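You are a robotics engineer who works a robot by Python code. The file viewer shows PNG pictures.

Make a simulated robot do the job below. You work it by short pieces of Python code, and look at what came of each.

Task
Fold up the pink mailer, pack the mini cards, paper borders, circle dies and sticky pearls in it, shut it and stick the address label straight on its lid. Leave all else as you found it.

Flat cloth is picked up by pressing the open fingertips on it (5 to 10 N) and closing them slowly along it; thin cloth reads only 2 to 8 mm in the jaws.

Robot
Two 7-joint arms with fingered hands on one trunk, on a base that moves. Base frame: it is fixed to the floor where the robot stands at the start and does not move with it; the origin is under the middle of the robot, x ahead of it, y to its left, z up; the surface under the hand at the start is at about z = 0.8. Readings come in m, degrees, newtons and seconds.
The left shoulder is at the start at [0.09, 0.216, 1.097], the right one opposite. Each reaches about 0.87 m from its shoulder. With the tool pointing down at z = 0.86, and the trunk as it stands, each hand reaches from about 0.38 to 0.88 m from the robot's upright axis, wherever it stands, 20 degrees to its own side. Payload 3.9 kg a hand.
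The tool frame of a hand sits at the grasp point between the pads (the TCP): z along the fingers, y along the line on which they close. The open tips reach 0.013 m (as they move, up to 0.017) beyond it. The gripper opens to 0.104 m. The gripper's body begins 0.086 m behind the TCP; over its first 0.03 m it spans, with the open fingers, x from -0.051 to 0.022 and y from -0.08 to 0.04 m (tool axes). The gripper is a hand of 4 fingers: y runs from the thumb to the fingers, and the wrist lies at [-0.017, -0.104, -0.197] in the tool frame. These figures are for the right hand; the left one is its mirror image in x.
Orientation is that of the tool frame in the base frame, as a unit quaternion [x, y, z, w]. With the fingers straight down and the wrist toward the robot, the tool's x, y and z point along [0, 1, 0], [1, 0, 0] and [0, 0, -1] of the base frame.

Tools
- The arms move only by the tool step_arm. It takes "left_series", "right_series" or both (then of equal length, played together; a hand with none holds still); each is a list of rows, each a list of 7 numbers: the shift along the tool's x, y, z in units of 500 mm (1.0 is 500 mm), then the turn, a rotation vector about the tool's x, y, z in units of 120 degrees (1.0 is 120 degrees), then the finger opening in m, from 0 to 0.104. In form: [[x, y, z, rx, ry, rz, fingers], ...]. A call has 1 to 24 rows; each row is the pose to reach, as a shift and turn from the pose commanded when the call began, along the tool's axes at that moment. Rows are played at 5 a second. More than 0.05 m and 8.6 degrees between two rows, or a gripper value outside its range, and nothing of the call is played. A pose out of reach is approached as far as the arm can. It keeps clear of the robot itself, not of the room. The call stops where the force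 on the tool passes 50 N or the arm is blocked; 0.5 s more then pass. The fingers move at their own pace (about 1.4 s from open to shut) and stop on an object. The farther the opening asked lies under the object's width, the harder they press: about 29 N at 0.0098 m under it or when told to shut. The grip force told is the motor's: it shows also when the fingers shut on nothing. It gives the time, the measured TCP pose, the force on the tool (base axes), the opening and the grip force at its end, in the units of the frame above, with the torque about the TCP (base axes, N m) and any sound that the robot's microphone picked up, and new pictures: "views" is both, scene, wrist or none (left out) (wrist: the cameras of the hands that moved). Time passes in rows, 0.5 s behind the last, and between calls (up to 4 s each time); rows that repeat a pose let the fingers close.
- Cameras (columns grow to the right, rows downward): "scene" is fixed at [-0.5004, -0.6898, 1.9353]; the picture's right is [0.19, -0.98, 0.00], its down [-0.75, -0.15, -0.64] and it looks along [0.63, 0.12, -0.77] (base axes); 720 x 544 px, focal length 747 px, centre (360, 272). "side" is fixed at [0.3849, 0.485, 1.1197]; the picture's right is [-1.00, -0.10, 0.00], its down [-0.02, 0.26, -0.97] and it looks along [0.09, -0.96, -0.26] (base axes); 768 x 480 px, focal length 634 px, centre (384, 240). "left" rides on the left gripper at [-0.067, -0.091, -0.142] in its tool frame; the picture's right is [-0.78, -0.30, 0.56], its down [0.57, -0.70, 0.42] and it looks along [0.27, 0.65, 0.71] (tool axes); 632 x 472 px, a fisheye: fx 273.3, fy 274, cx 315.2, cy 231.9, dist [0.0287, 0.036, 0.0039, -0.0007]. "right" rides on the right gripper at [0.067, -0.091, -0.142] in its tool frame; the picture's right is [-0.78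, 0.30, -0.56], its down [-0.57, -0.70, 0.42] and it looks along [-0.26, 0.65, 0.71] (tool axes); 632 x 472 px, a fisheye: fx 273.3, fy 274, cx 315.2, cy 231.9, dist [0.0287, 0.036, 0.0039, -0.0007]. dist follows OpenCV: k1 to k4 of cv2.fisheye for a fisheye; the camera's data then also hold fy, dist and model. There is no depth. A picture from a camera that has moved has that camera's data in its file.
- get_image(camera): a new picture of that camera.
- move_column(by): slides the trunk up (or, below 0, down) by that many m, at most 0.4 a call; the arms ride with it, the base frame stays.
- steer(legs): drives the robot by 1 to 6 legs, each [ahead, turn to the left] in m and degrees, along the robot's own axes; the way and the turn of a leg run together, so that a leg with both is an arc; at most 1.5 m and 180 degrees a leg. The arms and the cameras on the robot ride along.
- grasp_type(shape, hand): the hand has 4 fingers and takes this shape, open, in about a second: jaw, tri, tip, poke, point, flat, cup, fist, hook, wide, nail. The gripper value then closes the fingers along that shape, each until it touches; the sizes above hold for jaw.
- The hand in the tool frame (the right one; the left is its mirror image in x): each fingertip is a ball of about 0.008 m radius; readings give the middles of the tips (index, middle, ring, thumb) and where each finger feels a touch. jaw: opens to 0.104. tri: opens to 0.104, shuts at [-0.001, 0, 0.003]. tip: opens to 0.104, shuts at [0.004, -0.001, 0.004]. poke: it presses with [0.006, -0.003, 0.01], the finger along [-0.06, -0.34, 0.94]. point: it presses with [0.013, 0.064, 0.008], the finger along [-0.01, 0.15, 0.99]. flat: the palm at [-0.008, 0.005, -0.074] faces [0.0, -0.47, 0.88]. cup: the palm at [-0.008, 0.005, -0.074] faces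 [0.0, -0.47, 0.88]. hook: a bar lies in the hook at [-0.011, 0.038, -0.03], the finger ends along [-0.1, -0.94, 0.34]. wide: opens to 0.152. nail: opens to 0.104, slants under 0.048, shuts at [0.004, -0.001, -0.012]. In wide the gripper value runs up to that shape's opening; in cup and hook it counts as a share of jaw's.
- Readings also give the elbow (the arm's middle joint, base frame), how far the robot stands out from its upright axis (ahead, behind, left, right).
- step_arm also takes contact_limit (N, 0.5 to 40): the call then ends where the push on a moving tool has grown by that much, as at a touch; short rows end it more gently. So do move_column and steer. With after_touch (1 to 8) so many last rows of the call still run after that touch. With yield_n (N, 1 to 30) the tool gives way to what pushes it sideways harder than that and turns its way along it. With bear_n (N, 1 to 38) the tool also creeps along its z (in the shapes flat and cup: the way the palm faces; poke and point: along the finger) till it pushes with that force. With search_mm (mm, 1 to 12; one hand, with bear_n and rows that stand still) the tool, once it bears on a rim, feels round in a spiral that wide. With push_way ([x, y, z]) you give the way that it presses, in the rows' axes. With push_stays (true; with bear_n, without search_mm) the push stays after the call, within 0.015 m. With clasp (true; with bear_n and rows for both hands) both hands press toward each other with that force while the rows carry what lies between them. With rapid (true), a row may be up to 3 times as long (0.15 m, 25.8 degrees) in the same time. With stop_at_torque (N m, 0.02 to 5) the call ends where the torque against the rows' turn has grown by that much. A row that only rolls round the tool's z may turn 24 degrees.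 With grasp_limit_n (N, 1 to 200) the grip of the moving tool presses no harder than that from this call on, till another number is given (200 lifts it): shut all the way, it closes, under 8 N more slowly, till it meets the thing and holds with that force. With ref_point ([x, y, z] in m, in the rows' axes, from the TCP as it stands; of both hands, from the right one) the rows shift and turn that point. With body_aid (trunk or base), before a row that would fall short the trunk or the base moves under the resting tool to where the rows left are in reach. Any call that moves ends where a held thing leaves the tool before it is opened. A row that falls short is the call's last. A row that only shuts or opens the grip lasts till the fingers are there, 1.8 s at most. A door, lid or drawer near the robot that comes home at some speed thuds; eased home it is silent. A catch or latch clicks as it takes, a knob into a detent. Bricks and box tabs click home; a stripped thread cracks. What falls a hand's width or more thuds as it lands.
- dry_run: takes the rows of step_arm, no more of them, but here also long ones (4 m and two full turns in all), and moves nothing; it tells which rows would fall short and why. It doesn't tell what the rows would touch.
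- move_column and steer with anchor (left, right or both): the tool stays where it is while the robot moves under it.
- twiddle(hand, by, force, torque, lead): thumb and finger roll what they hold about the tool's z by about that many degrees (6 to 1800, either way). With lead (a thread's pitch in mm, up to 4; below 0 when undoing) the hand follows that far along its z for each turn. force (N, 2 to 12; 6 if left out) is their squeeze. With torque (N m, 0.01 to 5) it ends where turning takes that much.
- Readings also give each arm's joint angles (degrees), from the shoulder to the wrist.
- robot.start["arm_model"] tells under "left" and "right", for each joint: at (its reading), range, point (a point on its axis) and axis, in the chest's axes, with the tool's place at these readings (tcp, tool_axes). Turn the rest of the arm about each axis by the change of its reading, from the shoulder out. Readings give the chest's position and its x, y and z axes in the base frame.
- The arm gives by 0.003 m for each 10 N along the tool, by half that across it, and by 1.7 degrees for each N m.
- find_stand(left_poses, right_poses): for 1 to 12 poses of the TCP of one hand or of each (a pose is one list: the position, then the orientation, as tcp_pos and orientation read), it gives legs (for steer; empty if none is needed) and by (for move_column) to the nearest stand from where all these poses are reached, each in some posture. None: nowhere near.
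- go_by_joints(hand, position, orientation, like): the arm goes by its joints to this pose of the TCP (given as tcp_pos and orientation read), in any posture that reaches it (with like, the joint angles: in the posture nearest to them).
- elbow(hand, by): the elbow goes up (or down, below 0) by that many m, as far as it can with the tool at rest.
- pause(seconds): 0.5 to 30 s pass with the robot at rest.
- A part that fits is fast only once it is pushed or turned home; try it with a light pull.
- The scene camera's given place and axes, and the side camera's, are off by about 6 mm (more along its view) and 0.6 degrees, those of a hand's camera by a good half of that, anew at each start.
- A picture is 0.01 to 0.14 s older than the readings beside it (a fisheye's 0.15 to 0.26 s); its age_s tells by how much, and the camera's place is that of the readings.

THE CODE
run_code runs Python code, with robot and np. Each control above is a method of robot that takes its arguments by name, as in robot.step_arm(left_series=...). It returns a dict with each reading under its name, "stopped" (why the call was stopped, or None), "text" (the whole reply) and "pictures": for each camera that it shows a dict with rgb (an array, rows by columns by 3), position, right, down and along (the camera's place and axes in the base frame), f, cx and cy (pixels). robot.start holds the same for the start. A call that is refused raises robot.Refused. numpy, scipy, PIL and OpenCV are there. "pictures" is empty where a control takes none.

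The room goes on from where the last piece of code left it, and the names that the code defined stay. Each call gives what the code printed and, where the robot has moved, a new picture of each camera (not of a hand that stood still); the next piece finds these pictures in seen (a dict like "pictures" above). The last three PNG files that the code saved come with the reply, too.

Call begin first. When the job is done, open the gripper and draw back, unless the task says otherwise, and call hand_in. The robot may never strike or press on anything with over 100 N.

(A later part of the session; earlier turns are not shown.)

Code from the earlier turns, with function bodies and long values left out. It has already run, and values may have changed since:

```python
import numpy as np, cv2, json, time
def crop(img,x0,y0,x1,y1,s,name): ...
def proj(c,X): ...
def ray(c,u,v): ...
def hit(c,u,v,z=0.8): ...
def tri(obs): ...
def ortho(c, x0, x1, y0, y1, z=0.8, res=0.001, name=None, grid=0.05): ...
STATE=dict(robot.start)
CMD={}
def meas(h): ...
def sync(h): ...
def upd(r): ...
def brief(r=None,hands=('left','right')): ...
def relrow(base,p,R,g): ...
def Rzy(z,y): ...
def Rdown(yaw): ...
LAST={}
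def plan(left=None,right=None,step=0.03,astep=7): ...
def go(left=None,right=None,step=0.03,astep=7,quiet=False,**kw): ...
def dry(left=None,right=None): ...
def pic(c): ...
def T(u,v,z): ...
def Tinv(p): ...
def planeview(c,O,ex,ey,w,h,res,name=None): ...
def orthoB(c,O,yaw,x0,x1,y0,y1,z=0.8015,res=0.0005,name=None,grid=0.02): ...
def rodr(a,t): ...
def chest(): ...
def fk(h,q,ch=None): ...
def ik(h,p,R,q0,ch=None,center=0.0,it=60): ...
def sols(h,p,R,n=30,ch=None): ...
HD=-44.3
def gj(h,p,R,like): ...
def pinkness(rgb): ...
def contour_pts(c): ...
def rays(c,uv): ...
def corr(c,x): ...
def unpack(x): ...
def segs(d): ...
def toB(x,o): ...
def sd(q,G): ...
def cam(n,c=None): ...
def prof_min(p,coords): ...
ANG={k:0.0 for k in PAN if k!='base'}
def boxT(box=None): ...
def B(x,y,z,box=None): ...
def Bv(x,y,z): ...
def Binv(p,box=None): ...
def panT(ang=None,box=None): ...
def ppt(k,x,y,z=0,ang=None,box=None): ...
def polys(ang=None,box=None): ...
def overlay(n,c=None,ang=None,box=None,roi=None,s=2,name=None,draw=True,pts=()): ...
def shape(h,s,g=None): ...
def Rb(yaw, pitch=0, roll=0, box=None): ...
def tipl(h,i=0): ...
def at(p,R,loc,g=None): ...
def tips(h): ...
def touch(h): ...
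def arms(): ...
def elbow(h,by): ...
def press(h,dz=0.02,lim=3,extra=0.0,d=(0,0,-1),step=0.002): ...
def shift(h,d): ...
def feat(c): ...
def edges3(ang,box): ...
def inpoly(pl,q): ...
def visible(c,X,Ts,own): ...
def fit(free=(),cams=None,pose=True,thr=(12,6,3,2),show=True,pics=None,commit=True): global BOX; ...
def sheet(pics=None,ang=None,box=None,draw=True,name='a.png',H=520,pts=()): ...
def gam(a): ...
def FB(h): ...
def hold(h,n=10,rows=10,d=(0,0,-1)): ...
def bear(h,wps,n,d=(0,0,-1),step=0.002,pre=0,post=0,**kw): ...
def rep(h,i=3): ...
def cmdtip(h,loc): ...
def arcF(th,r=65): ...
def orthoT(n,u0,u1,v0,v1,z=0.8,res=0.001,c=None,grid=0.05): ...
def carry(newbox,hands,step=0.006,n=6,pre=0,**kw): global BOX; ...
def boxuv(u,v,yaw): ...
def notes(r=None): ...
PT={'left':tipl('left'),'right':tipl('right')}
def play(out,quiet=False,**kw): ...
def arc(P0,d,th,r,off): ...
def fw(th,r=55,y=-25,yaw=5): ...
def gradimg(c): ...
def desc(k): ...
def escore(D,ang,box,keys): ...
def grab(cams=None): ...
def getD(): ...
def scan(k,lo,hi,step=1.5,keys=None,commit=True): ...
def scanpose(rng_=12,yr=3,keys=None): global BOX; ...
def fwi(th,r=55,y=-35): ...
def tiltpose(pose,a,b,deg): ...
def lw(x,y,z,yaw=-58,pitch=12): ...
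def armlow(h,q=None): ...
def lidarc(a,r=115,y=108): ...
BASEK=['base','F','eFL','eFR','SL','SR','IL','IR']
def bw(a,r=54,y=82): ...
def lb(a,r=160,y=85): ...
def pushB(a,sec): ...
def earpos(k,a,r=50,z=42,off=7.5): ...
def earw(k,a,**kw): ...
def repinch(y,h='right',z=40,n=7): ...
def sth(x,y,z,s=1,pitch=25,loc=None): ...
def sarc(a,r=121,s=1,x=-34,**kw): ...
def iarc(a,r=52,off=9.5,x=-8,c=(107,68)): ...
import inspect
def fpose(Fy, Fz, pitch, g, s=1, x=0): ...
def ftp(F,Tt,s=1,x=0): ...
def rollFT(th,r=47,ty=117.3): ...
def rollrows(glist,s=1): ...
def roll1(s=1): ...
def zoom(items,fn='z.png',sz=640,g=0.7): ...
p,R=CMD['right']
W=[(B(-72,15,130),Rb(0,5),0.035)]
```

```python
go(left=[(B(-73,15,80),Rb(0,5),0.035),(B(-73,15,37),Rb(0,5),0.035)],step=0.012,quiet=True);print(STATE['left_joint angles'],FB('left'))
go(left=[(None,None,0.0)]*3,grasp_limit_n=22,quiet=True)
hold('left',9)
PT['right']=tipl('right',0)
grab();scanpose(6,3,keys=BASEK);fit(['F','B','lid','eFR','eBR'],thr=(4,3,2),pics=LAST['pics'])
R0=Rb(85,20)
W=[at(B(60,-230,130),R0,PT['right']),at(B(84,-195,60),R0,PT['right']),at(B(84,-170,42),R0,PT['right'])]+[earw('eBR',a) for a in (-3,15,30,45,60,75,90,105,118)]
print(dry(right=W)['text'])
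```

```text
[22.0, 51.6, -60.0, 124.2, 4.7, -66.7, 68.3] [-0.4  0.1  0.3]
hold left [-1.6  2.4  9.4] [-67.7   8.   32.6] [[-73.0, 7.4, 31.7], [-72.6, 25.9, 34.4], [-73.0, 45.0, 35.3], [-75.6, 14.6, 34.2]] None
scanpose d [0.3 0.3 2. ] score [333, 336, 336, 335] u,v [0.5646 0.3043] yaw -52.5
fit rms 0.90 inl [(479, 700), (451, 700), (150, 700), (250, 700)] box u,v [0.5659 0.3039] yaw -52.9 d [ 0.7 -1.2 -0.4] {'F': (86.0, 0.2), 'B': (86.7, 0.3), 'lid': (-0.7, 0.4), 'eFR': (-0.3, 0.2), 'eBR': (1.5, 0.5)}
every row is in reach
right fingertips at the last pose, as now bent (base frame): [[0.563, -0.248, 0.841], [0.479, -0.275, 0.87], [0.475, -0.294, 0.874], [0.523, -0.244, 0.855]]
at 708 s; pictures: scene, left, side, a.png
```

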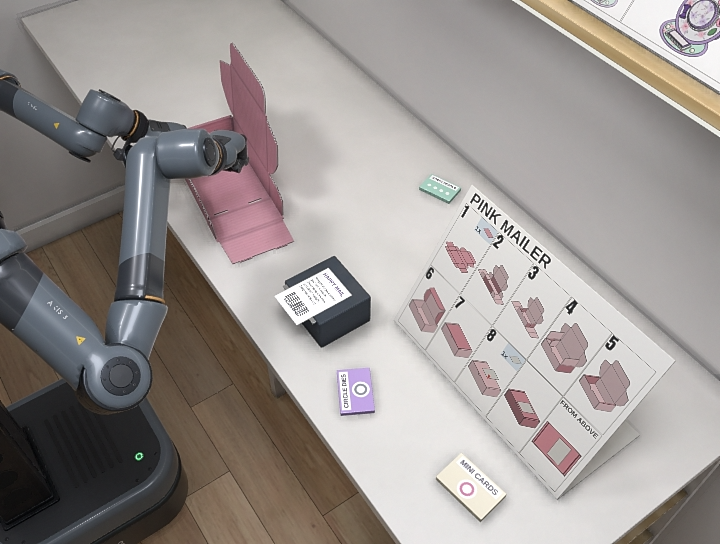

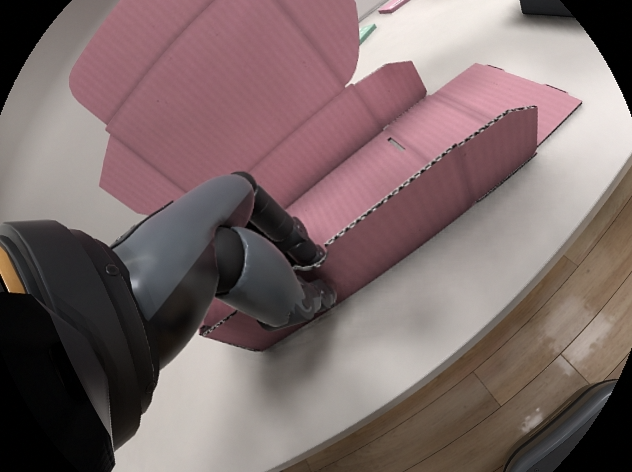

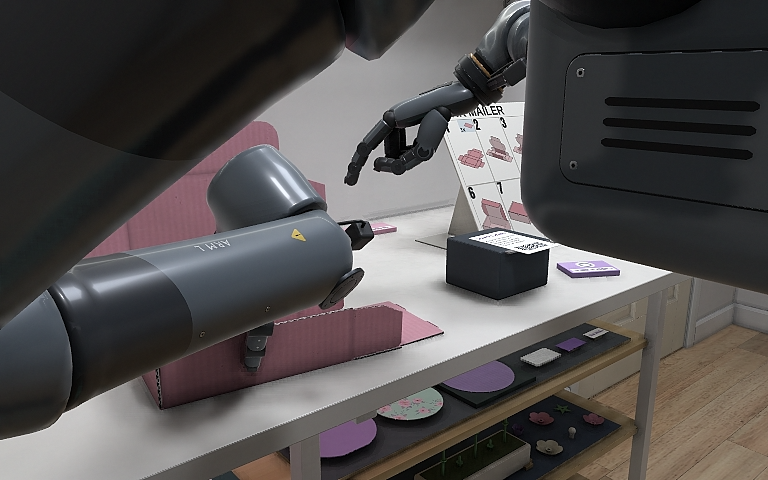

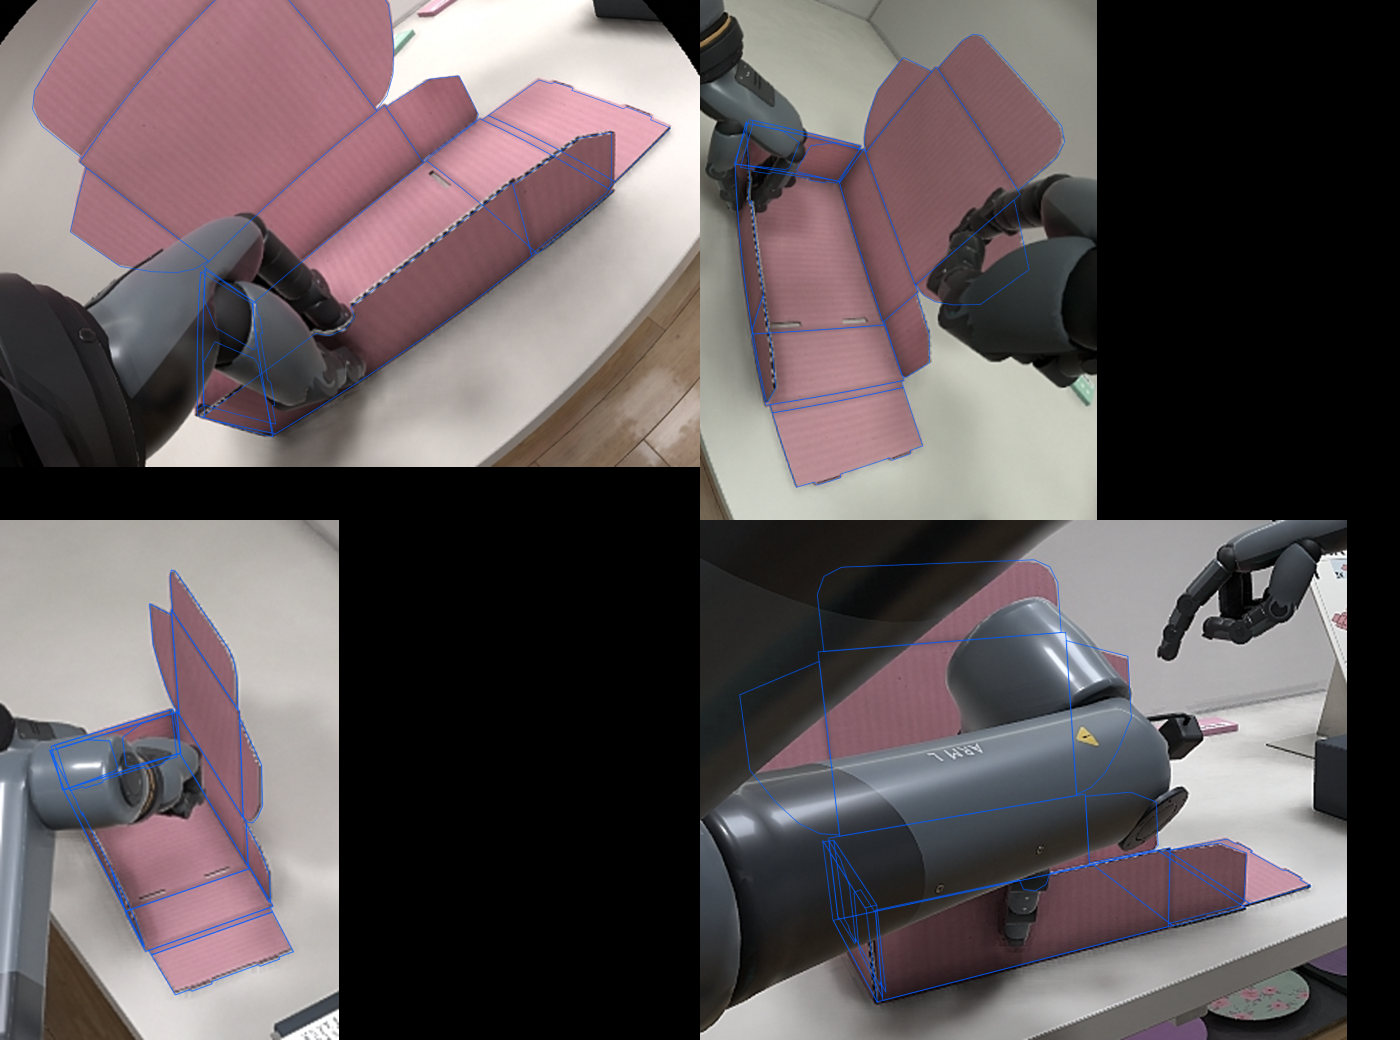

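```python
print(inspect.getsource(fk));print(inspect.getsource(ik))
def spheres(h,q=None):
    p,R,pts,axs=fk(h,q if q is not None else STATE[h+'_joint angles']);s=1 if h=='left' else -1
    a=s*axs[5];w=pts[5]
    S=[(w-0.03*a,0.045),(w+0.09*a,0.042),(pts[6],0.042),(pts[4],0.05)]
    S+=[(pts[3]+(pts[4]-pts[3])*t,0.055) for t in (0,.33,.66)]
    S+=[(p+R.apply([-s*0.067,-0.091,-0.142]),0.025),(p+R.apply([s*0.012,-0.04,-0.11]),0.04),(p+R.apply([s*0.015,-0.075,-0.16]),0.04)]
    return S
def clear(h,q=None):
    out={}
    S=spheres(h,q)
    def dbox(c,lo,hi): return np.linalg.norm(np.maximum(0,np.maximum(np.array(lo)-c,c-np.array(hi))))
    out['disp']=min(dbox(Tinv(c),(0.46,-0.2,0.8),(0.615,-0.07,0.875))-r for c,r in S)
    pts=[T(0.648+0.132*t,v,0.8+0.27*t) for t in np.linspace(0,1,10) for v in np.arange(-0.62,-0.19,0.02)]+[T(0.92-0.14*t,v,0.8+0.27*t) for t in np.linspace(0,1,10) for v in np.arange(-0.62,-0.19,0.02)]
    pts=np.array(pts);out['sheet']=min(np.linalg.norm(pts-c,axis=1).min()-r for c,r in S)
    out['table']=min(c[2]-r-0.8 if Tinv(c)[0]>0.36 else 1 for c,r in S)
    out['wall']=min(1.03-Tinv(c)[0]-r for c,r in S)
    return {k:round(float(v),3) for k,v in out.items()}
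go(right=W[:1],quiet=True);print(STATE['right_joint angles'],clear('right'))
```

```text
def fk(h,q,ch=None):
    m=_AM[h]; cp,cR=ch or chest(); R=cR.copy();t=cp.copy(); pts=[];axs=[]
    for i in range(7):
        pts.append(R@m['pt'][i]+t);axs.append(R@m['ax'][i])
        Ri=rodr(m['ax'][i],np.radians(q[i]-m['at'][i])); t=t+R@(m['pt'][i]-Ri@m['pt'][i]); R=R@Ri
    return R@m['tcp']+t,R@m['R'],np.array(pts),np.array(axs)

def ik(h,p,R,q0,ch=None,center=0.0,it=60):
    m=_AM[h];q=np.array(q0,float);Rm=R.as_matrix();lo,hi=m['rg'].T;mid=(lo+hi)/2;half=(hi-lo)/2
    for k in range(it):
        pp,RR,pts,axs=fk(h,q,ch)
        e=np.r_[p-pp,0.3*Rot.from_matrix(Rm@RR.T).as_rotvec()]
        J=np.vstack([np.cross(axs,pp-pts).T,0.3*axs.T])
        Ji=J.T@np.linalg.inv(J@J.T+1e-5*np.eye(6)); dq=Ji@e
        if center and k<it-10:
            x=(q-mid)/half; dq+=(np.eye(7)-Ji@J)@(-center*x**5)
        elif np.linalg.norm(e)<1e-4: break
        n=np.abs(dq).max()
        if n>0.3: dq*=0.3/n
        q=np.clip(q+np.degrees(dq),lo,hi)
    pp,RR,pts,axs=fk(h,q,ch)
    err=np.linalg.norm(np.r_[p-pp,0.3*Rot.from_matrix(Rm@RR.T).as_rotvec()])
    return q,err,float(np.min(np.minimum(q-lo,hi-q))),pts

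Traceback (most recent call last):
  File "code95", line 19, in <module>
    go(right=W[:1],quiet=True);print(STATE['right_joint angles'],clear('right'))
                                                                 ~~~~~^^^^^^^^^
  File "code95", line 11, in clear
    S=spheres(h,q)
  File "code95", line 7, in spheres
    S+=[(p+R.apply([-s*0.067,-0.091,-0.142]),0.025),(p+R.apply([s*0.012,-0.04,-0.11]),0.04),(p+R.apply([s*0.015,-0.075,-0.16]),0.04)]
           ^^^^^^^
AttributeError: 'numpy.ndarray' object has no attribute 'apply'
at 710 s; pictures: scene, right, side
```

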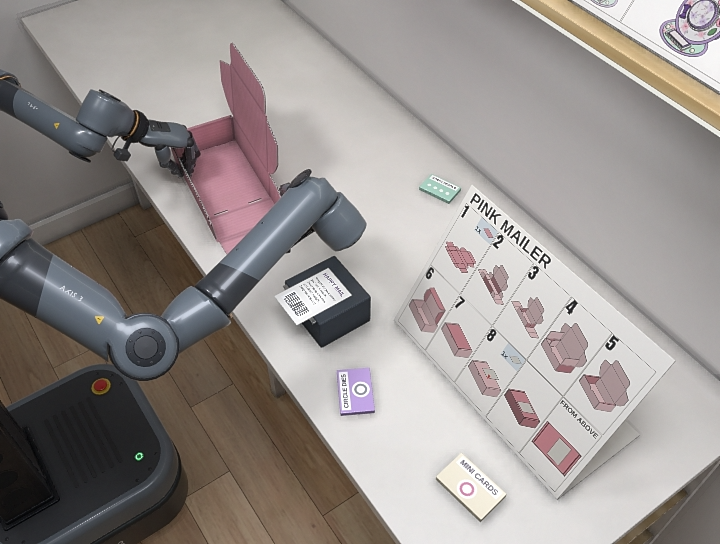

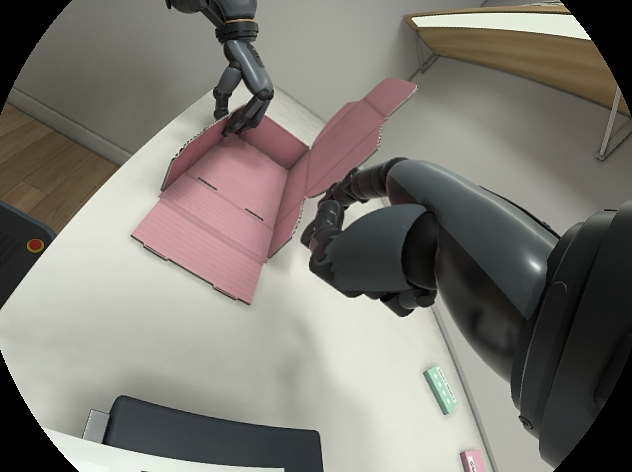

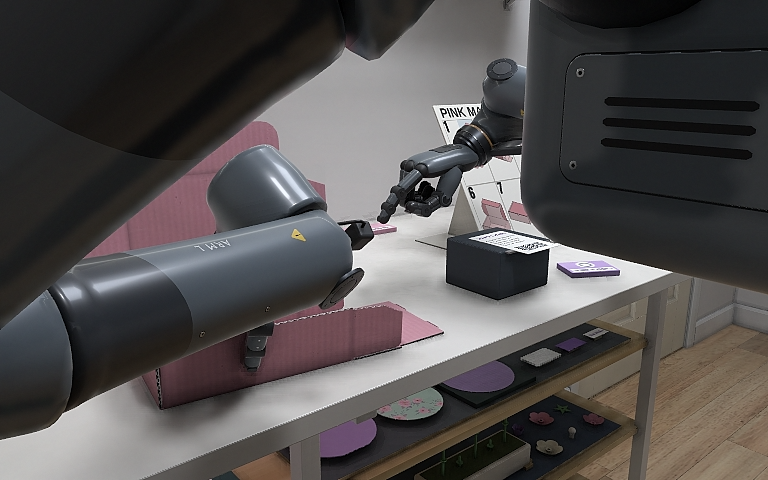

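```python
def spheres(h,q=None):
    p,R,pts,axs=fk(h,q if q is not None else STATE[h+'_joint angles']);s=1 if h=='left' else -1
    a=s*axs[5];w=pts[5]
    S=[(w-0.03*a,0.045),(w+0.09*a,0.042),(pts[6],0.042),(pts[4],0.05)]
    S+=[(pts[3]+(pts[4]-pts[3])*t,0.055) for t in (0,.33,.66)]
    S+=[(p+R@[-s*0.067,-0.091,-0.142],0.025),(p+R@[s*0.012,-0.04,-0.11],0.04),(p+R@[s*0.015,-0.075,-0.16],0.04)]
    return S
def pathclear(h,W):
    q=STATE[h+'_joint angles']
    for w in W:
        q,err,mg,pts=ik(h,w[0],w[1],q);print(np.round(q).astype(int).tolist(),'err %.3f mg %.0f'%(err,mg),clear(h,q))
print(STATE['right_joint angles'],clear('right'))
pathclear('right',W[1:])
```

```text
[25.1, 46.8, -12.0, 88.2, 100.7, -75.5, -62.5] {'disp': 0.083, 'sheet': 0.125, 'table': 0.158, 'wall': 0.407}
[30, 38, -18, 74, 97, -72, -71] err 0.000 mg 43 {'disp': 0.022, 'sheet': 0.082, 'table': 0.088, 'wall': 0.378}
[31, 35, -20, 72, 95, -69, -72] err 0.000 mg 46 {'disp': 0.023, 'sheet': 0.086, 'table': 0.07, 'wall': 0.374}
[31, 34, -21, 73, 94, -68, -70] err 0.000 mg 47 {'disp': 0.025, 'sheet': 0.095, 'table': 0.07, 'wall': 0.373}
[25, 37, -21, 83, 92, -63, -64] err 0.000 mg 52 {'disp': 0.026, 'sheet': 0.117, 'table': 0.07, 'wall': 0.398}
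[20, 38, -21, 91, 88, -59, -58] err 0.000 mg 53 {'disp': 0.028, 'sheet': 0.14, 'table': 0.07, 'wall': 0.419}
[16, 39, -22, 97, 83, -54, -51] err 0.000 mg 47 {'disp': 0.029, 'sheet': 0.164, 'table': 0.07, 'wall': 0.438}
[12, 40, -23, 103, 77, -50, -44] err 0.000 mg 41 {'disp': 0.032, 'sheet': 0.187, 'table': 0.07, 'wall': 0.455}
[9, 39, -25, 107, 68, -46, -35] err 0.000 mg 37 {'disp': 0.037, 'sheet': 0.212, 'table': 0.07, 'wall': 0.469}
[7, 37, -27, 110, 58, -44, -26] err 0.000 mg 34 {'disp': 0.047, 'sheet': 0.235, 'table': 0.07, 'wall': 0.48}
[5, 33, -28, 112, 48, -43, -19] err 0.000 mg 32 {'disp': 0.06, 'sheet': 0.257, 'table': 0.07, 'wall': 0.486}
[5, 30, -29, 112, 41, -43, -14] err 0.000 mg 32 {'disp': 0.072, 'sheet': 0.271, 'table': 0.07, 'wall': 0.488}
at 710 s; pictures: none, as the robot has not moved
```

```python
def earw2(k,a,pitch=12,**kw):
    yaw=np.interp(a,[0,60,115],[85,70,55]) if k[1]=='B' else np.interp(a,[0,115],[75,80])
    return at(B(*earpos(k,a,**kw)),Rb(yaw,pitch),PT['right'])
R0=Rb(85,10)
W=[at(B(78,-205,100),R0,PT['right']),at(B(86,-190,55),R0,PT['right']),at(B(86,-170,42),R0,PT['right']),earw2('eBR',-4,10)]
pathclear('right',W)
go(right=W,step=0.012,quiet=True,contact_limit=6);rep('right',0);print(clear('right'))
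W=[earw2('eBR',a,np.interp(a,[0,60],[10,18])) for a in (10,20,30,45,60,75,90,105,118)]
go(right=W,step=0.01,quiet=True);rep('right',0);print(clear('right'),FB('left'))
ANG['eBR']=115
grab();scan('eBR',90,135);fit(['F','B','lid','eFR','eBR'],thr=(4,3,2),pics=LAST['pics'])
```

```text
[32, 45, -21, 85, 92, -74, -57] err 0.000 mg 41 {'disp': 0.081, 'sheet': 0.116, 'table': 0.15, 'wall': 0.379}
[34, 41, -24, 78, 90, -71, -62] err 0.000 mg 44 {'disp': 0.046, 'sheet': 0.099, 'table': 0.105, 'wall': 0.371}
[34, 38, -26, 77, 88, -70, -61] err 0.000 mg 45 {'disp': 0.051, 'sheet': 0.105, 'table': 0.092, 'wall': 0.368}
[34, 37, -27, 78, 87, -69, -60] err 0.000 mg 46 {'disp': 0.063, 'sheet': 0.116, 'table': 0.092, 'wall': 0.367}
right tip [  81.3 -154.    41.6] F [0.5 0.1 0.5] touch [[72.8, -157.9, 56.0], None, None, None] open 0.0959 
{'disp': 0.065, 'sheet': 0.119, 'table': 0.093, 'wall': 0.369}
right tip [ 21.7 -87.3  41.8] F [-0.5 -0.8  0.1] touch [[22.2, -77.3, 38.8], None, None, None] open 0.0959 
{'disp': 0.082, 'sheet': 0.276, 'table': 0.075, 'wall': 0.488} [-0.4  1.9  8. ]
scan eBR [(118.5, 27.9), (94.5, 19.4), (99.0, 19.3)] median 19.9
fit rms 0.93 inl [(429, 700), (408, 700), (151, 700), (251, 666)] box u,v [0.5679 0.3056] yaw -53.4 d [ 2.6 -0.1 -0.5] {'F': (85.2, 0.2), 'B': (88.8, 0.3), 'lid': (-3.4, 0.4), 'eFR': (1.4, 0.2), 'eBR': (115.6, 0.4)}
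at 719 s; pictures: scene, right, side, a.png
```

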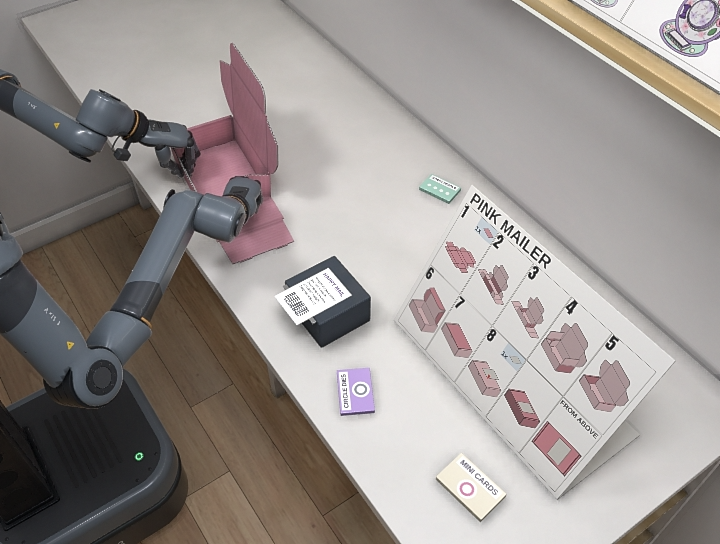

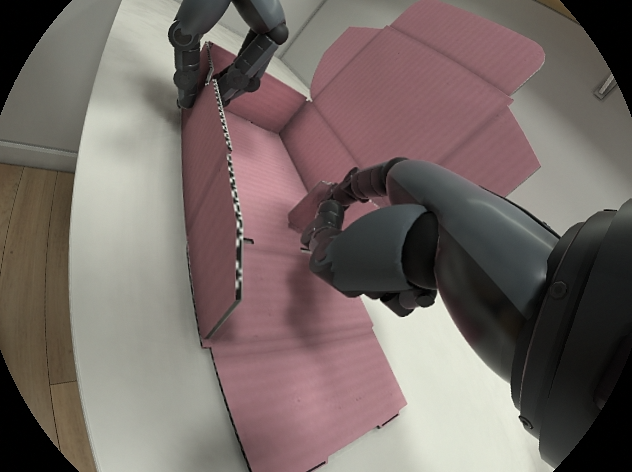

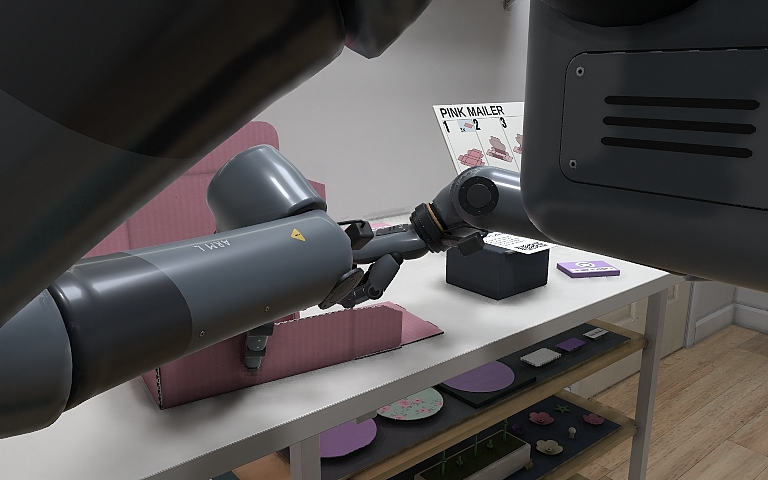

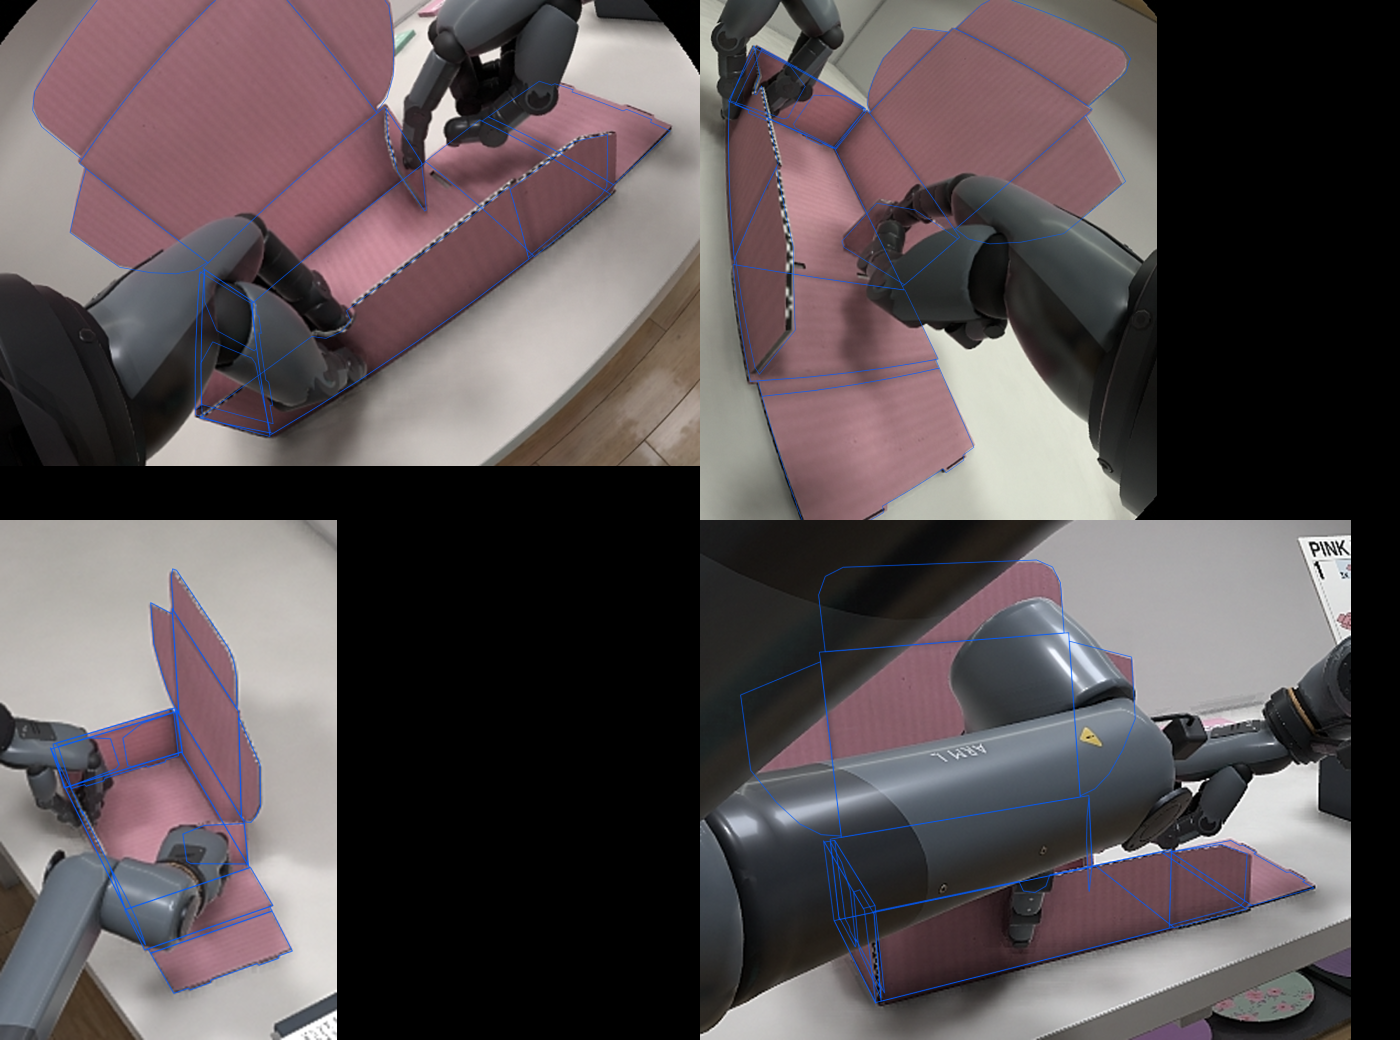

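```python
go(right=[earw2('eBR',121,18)],step=0.01,quiet=True)
upd(robot.pause(seconds=3))
W=[earw2('eBR',a,18) for a in (105,90,78)]
go(right=W,step=0.012,quiet=True)
R1=Rb(75,14)
W=[at(B(10,-140,100),Rb(65,15),PT['right']),at(B(-88,-165,100),R1,PT['right']),at(B(-88,-160,42),R1,PT['right']),earw2('eFR',-5,14)]
pathclear('right',W)
go(right=W[:2],quiet=True)
go(right=W[2:],step=0.012,quiet=True,contact_limit=6);rep('right',0);print(clear('right'))
W=[earw2('eFR',a,np.interp(a,[0,60],[14,18])) for a in (10,20,30,45,60,75,90,105,121)]
go(right=W,step=0.01,quiet=True);rep('right',0);print(clear('right'),FB('left'))
ANG['eFR']=115;ANG['eBR']=88
grab();scan('eBR',70,110);scan('eFR',90,135);fit(['F','B','lid','eFR','eBR'],thr=(4,3,2),pics=LAST['pics'])
```

```text
[9, 44, -22, 119, 63, -55, -21] err 0.000 mg 25 {'disp': 0.116, 'sheet': 0.252, 'table': 0.139, 'wall': 0.486}
[-4, 53, -16, 132, 74, -56, -30] err 0.000 mg 12 {'disp': 0.111, 'sheet': 0.296, 'table': 0.141, 'wall': 0.564}
[-4, 49, -22, 125, 70, -51, -36] err 0.000 mg 19 {'disp': 0.068, 'sheet': 0.274, 'table': 0.083, 'wall': 0.563}
[-3, 49, -23, 125, 70, -51, -36] err 0.000 mg 19 {'disp': 0.066, 'sheet': 0.272, 'table': 0.083, 'wall': 0.558}
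right tip [ -85.4 -154.    41.5] F [ 0.   0.2 -0.6] touch None open 0.0957 
{'disp': 0.069, 'sheet': 0.275, 'table': 0.084, 'wall': 0.56}
right tip [-25.1 -82.9  42.1] F [ 0.8 -1.4  0.1] touch [[-27.7, -72.9, 38.7], None, None, None] open 0.0 
{'disp': 0.061, 'sheet': 0.234, 'table': 0.075, 'wall': 0.481} [-0.5  1.8  8.5]
scan eBR [(103.0, 14.3), (89.5, 13.7), (82.0, 13.6)] median 13.3
scan eFR [(123.0, 25.7), (135.0, 18.4), (111.0, 18.3)] median 17.8
fit rms 0.86 inl [(340, 700), (557, 692), (145, 700), (310, 625)] box u,v [0.5656 0.3054] yaw -52.6 d [-1.9  1.4  0.8] {'F': (86.4, 0.1), 'B': (85.9, 0.4), 'lid': (0.4, 0.5), 'eFR': (122.7, 0.4), 'eBR': (89.2, 0.3)}
at 733 s; pictures: scene, right, side, a.png
```

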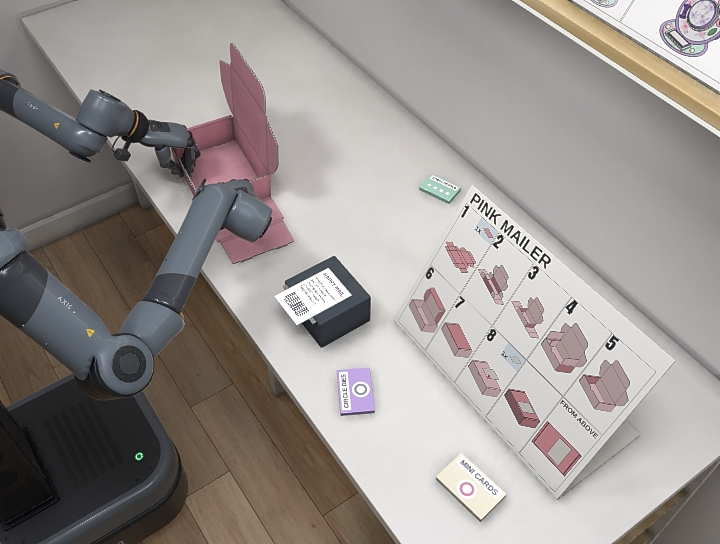

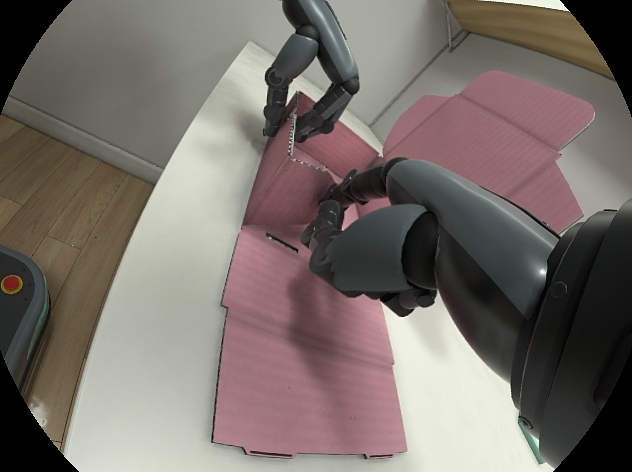

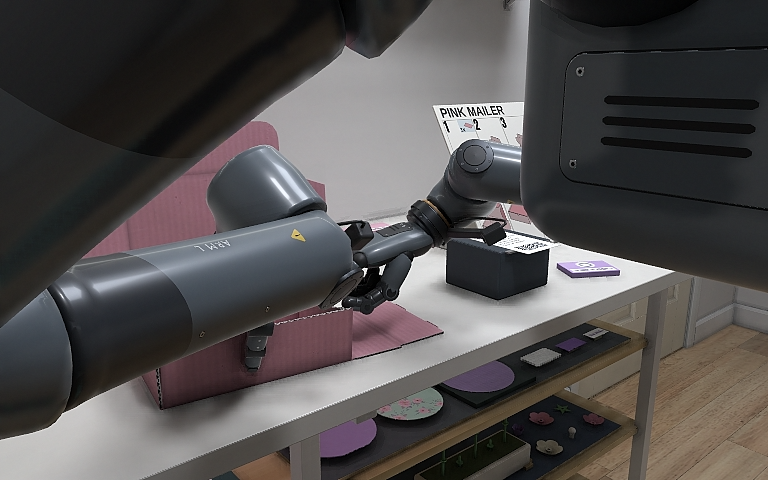

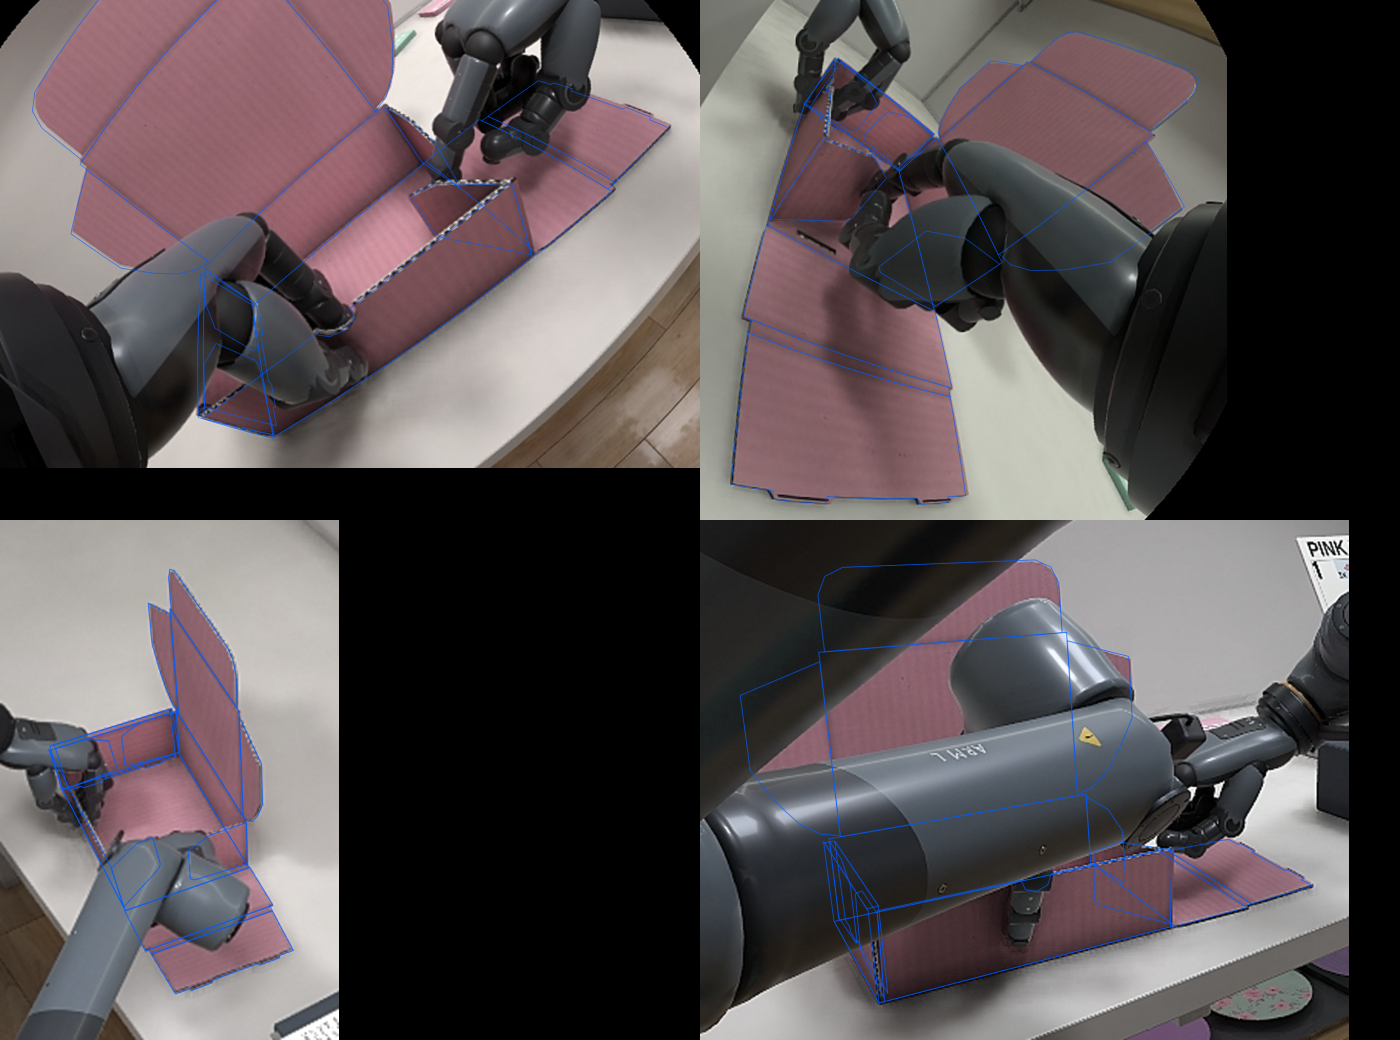

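```python
upd(robot.pause(seconds=2))
W=[earw2('eFR',a,18) for a in (105,90,78)]
go(right=W,step=0.012,quiet=True)
go(right=[at(B(-25,-150,110),Rb(80,15),PT['right']),at(B(-25,-200,150),Rb(82,15),PT['right'])],quiet=True)
shape('right','nail',0.055)
TH=tipl('right',3);print(TH)
ANG['eFR']=90
grab();scan('eBR',75,105);scan('eFR',75,105);fit(['F','B','lid','eFR','eBR'],thr=(4,3,2),pics=LAST['pics'])
W=[sth(-34,268,60,-1,25,TH),sth(-34,268,13,-1,25,TH),sth(-34,232,13,-1,25,TH)]+[sarc(a,s=-1,loc=TH) for a in (15,30,50,70,90)]
pathclear('right',W)
```

```text
right nail [[0.0098, 0.0278, -0.0076], [-0.0111, -0.0026, -0.0491], [-0.0304, -0.0075, -0.057], [0.0002, -0.0299, -0.0063]] 0.0551
[ 0.0002 -0.0299 -0.0063]
scan eBR [(88.5, 26.2)] median 18.7
scan eFR [(87.0, 27.6), (100.5, 18.1)] median 22.8
fit rms 0.88 inl [(485, 700), (361, 700), (118, 700), (334, 700)] box u,v [0.5658 0.3034] yaw -52.7 d [-1.2 -1.6 -0.1] {'F': (85.8, 0.2), 'B': (86.3, 0.3), 'lid': (-0.2, 0.4), 'eFR': (87.6, 0.4), 'eBR': (90.4, 0.2)}
[7, 46, -12, 108, 99, -64, -61] err 0.000 mg 36 {'disp': 0.055, 'sheet': 0.192, 'table': 0.11, 'wall': 0.497}
[6, 43, -15, 102, 99, -63, -68] err 0.000 mg 42 {'disp': 0.009, 'sheet': 0.175, 'table': 0.063, 'wall': 0.497}
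[9, 41, -19, 104, 95, -60, -64] err 0.000 mg 40 {'disp': 0.01, 'sheet': 0.185, 'table': 0.063, 'wall': 0.492}
[9, 41, -19, 105, 94, -60, -62] err 0.000 mg 39 {'disp': 0.021, 'sheet': 0.19, 'table': 0.073, 'wall': 0.491}
[10, 43, -18, 109, 93, -60, -57] err 0.000 mg 35 {'disp': 0.052, 'sheet': 0.204, 'table': 0.103, 'wall': 0.489}
[13, 43, -19, 113, 90, -60, -49] err 0.000 mg 31 {'disp': 0.091, 'sheet': 0.225, 'table': 0.137, 'wall': 0.482}
[17, 41, -23, 115, 86, -58, -42] err 0.000 mg 29 {'disp': 0.125, 'sheet': 0.25, 'table': 0.161, 'wall': 0.474}
[21, 38, -27, 114, 81, -57, -37] err 0.000 mg 30 {'disp': 0.154, 'sheet': 0.276, 'table': 0.172, 'wall': 0.466}
at 741 s; pictures: scene, right, side, a.png
```

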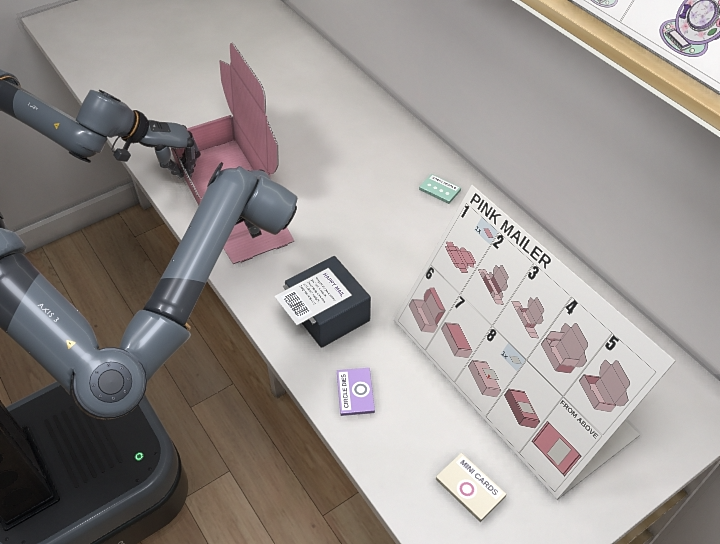

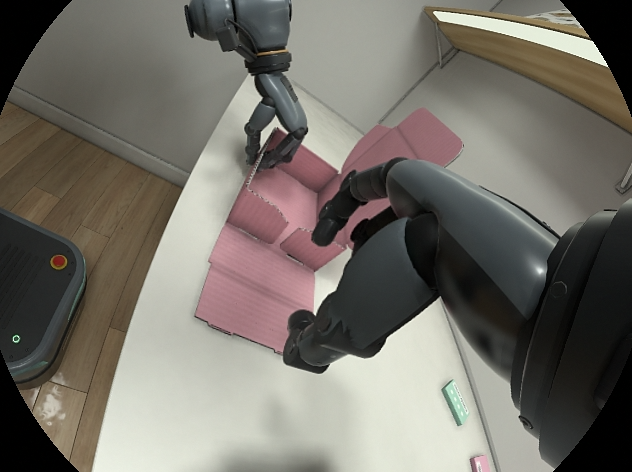

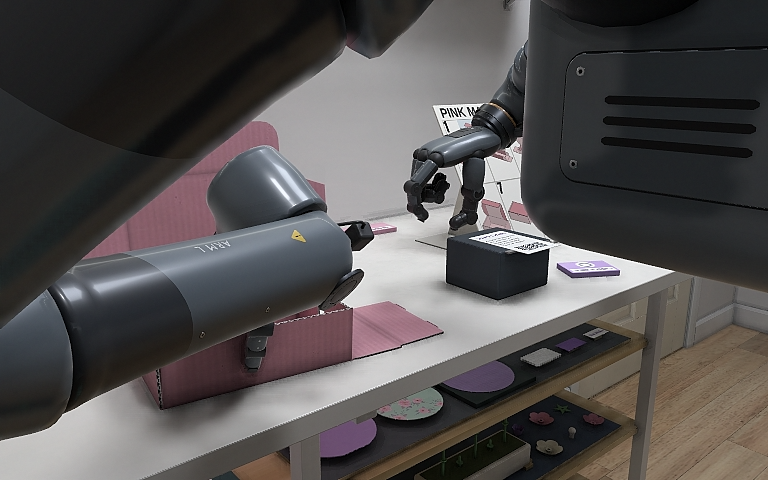

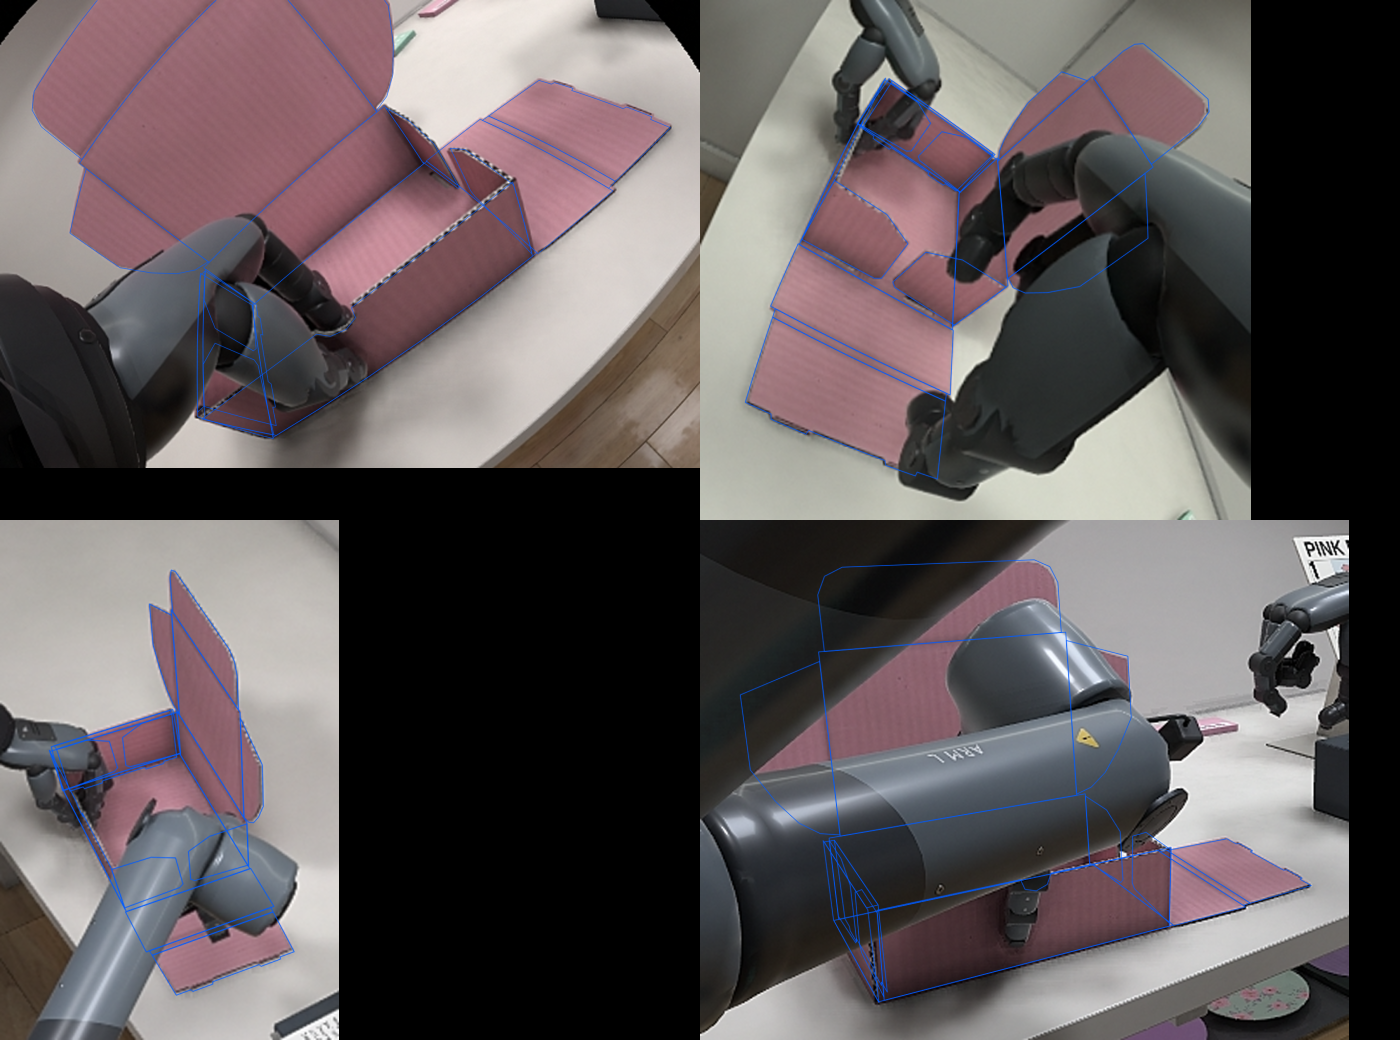

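```python
go(left=shift('left',(0,0,0.003)),step=0.002,quiet=True);print(FB('left'))
r=carry(boxuv(0.575,0.385,-53.5),['left']);print(FB('left'),STATE['left_joint angles'])
grab();scanpose(12,6,keys=BASEK);fit(['F','B','lid','eFR','eBR'],thr=(4,3,2),pics=LAST['pics'])
W=[sth(-34,268,60,-1,25,TH),sth(-34,268,13,-1,25,TH),sth(-34,232,13,-1,25,TH)]+[sarc(a,s=-1,loc=TH) for a in (15,30,50,70,90)]
pathclear('right',W)
```

```text
[1.4 0.  5.4]
left p [ 0.6487 -0.0566  0.8351] F [0.1, -1.9, 3.9] T [-0.03, 0.0, -0.01] open 0.0001 gf 22.4
[ 1.6 -1.   3.9] [16.1, 65.5, -53.4, 125.8, 10.3, -53.5, 66.2]
scanpose d [0.7 2.8 1.9] score [338, 342, 343, 338] u,v [0.5735 0.3876] yaw -51.6
fit rms 0.94 inl [(492, 700), (366, 700), (123, 700), (347, 700)] box u,v [0.5739 0.3863] yaw -51.5 d [-0.6 -1.1  0.1] {'F': (86.5, 0.2), 'B': (86.9, 0.3), 'lid': (-1.2, 0.4), 'eFR': (87.5, 0.5), 'eBR': (91.1, 0.3)}
[14, 41, -22, 109, 91, -58, -53] err 0.000 mg 35 {'disp': 0.064, 'sheet': 0.216, 'table': 0.11, 'wall': 0.478}
[13, 38, -24, 103, 91, -57, -60] err 0.000 mg 41 {'disp': 0.019, 'sheet': 0.202, 'table': 0.063, 'wall': 0.481}
[15, 36, -28, 103, 87, -54, -56] err 0.000 mg 41 {'disp': 0.043, 'sheet': 0.223, 'table': 0.063, 'wall': 0.475}
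[16, 36, -28, 104, 86, -55, -54] err 0.000 mg 40 {'disp': 0.053, 'sheet': 0.229, 'table': 0.073, 'wall': 0.473}
[17, 37, -28, 108, 84, -55, -49] err 0.000 mg 36 {'disp': 0.083, 'sheet': 0.243, 'table': 0.103, 'wall': 0.47}
[21, 36, -29, 110, 81, -56, -42] err 0.000 mg 34 {'disp': 0.128, 'sheet': 0.269, 'table': 0.137, 'wall': 0.464}
[25, 33, -32, 111, 76, -55, -35] err 0.000 mg 33 {'disp': 0.15, 'sheet': 0.3, 'table': 0.161, 'wall': 0.457}
[29, 29, -36, 109, 72, -54, -30] err 0.000 mg 35 {'disp': 0.146, 'sheet': 0.333, 'table': 0.172, 'wall': 0.45}
at 746 s; pictures: scene, left, side, a.png
```

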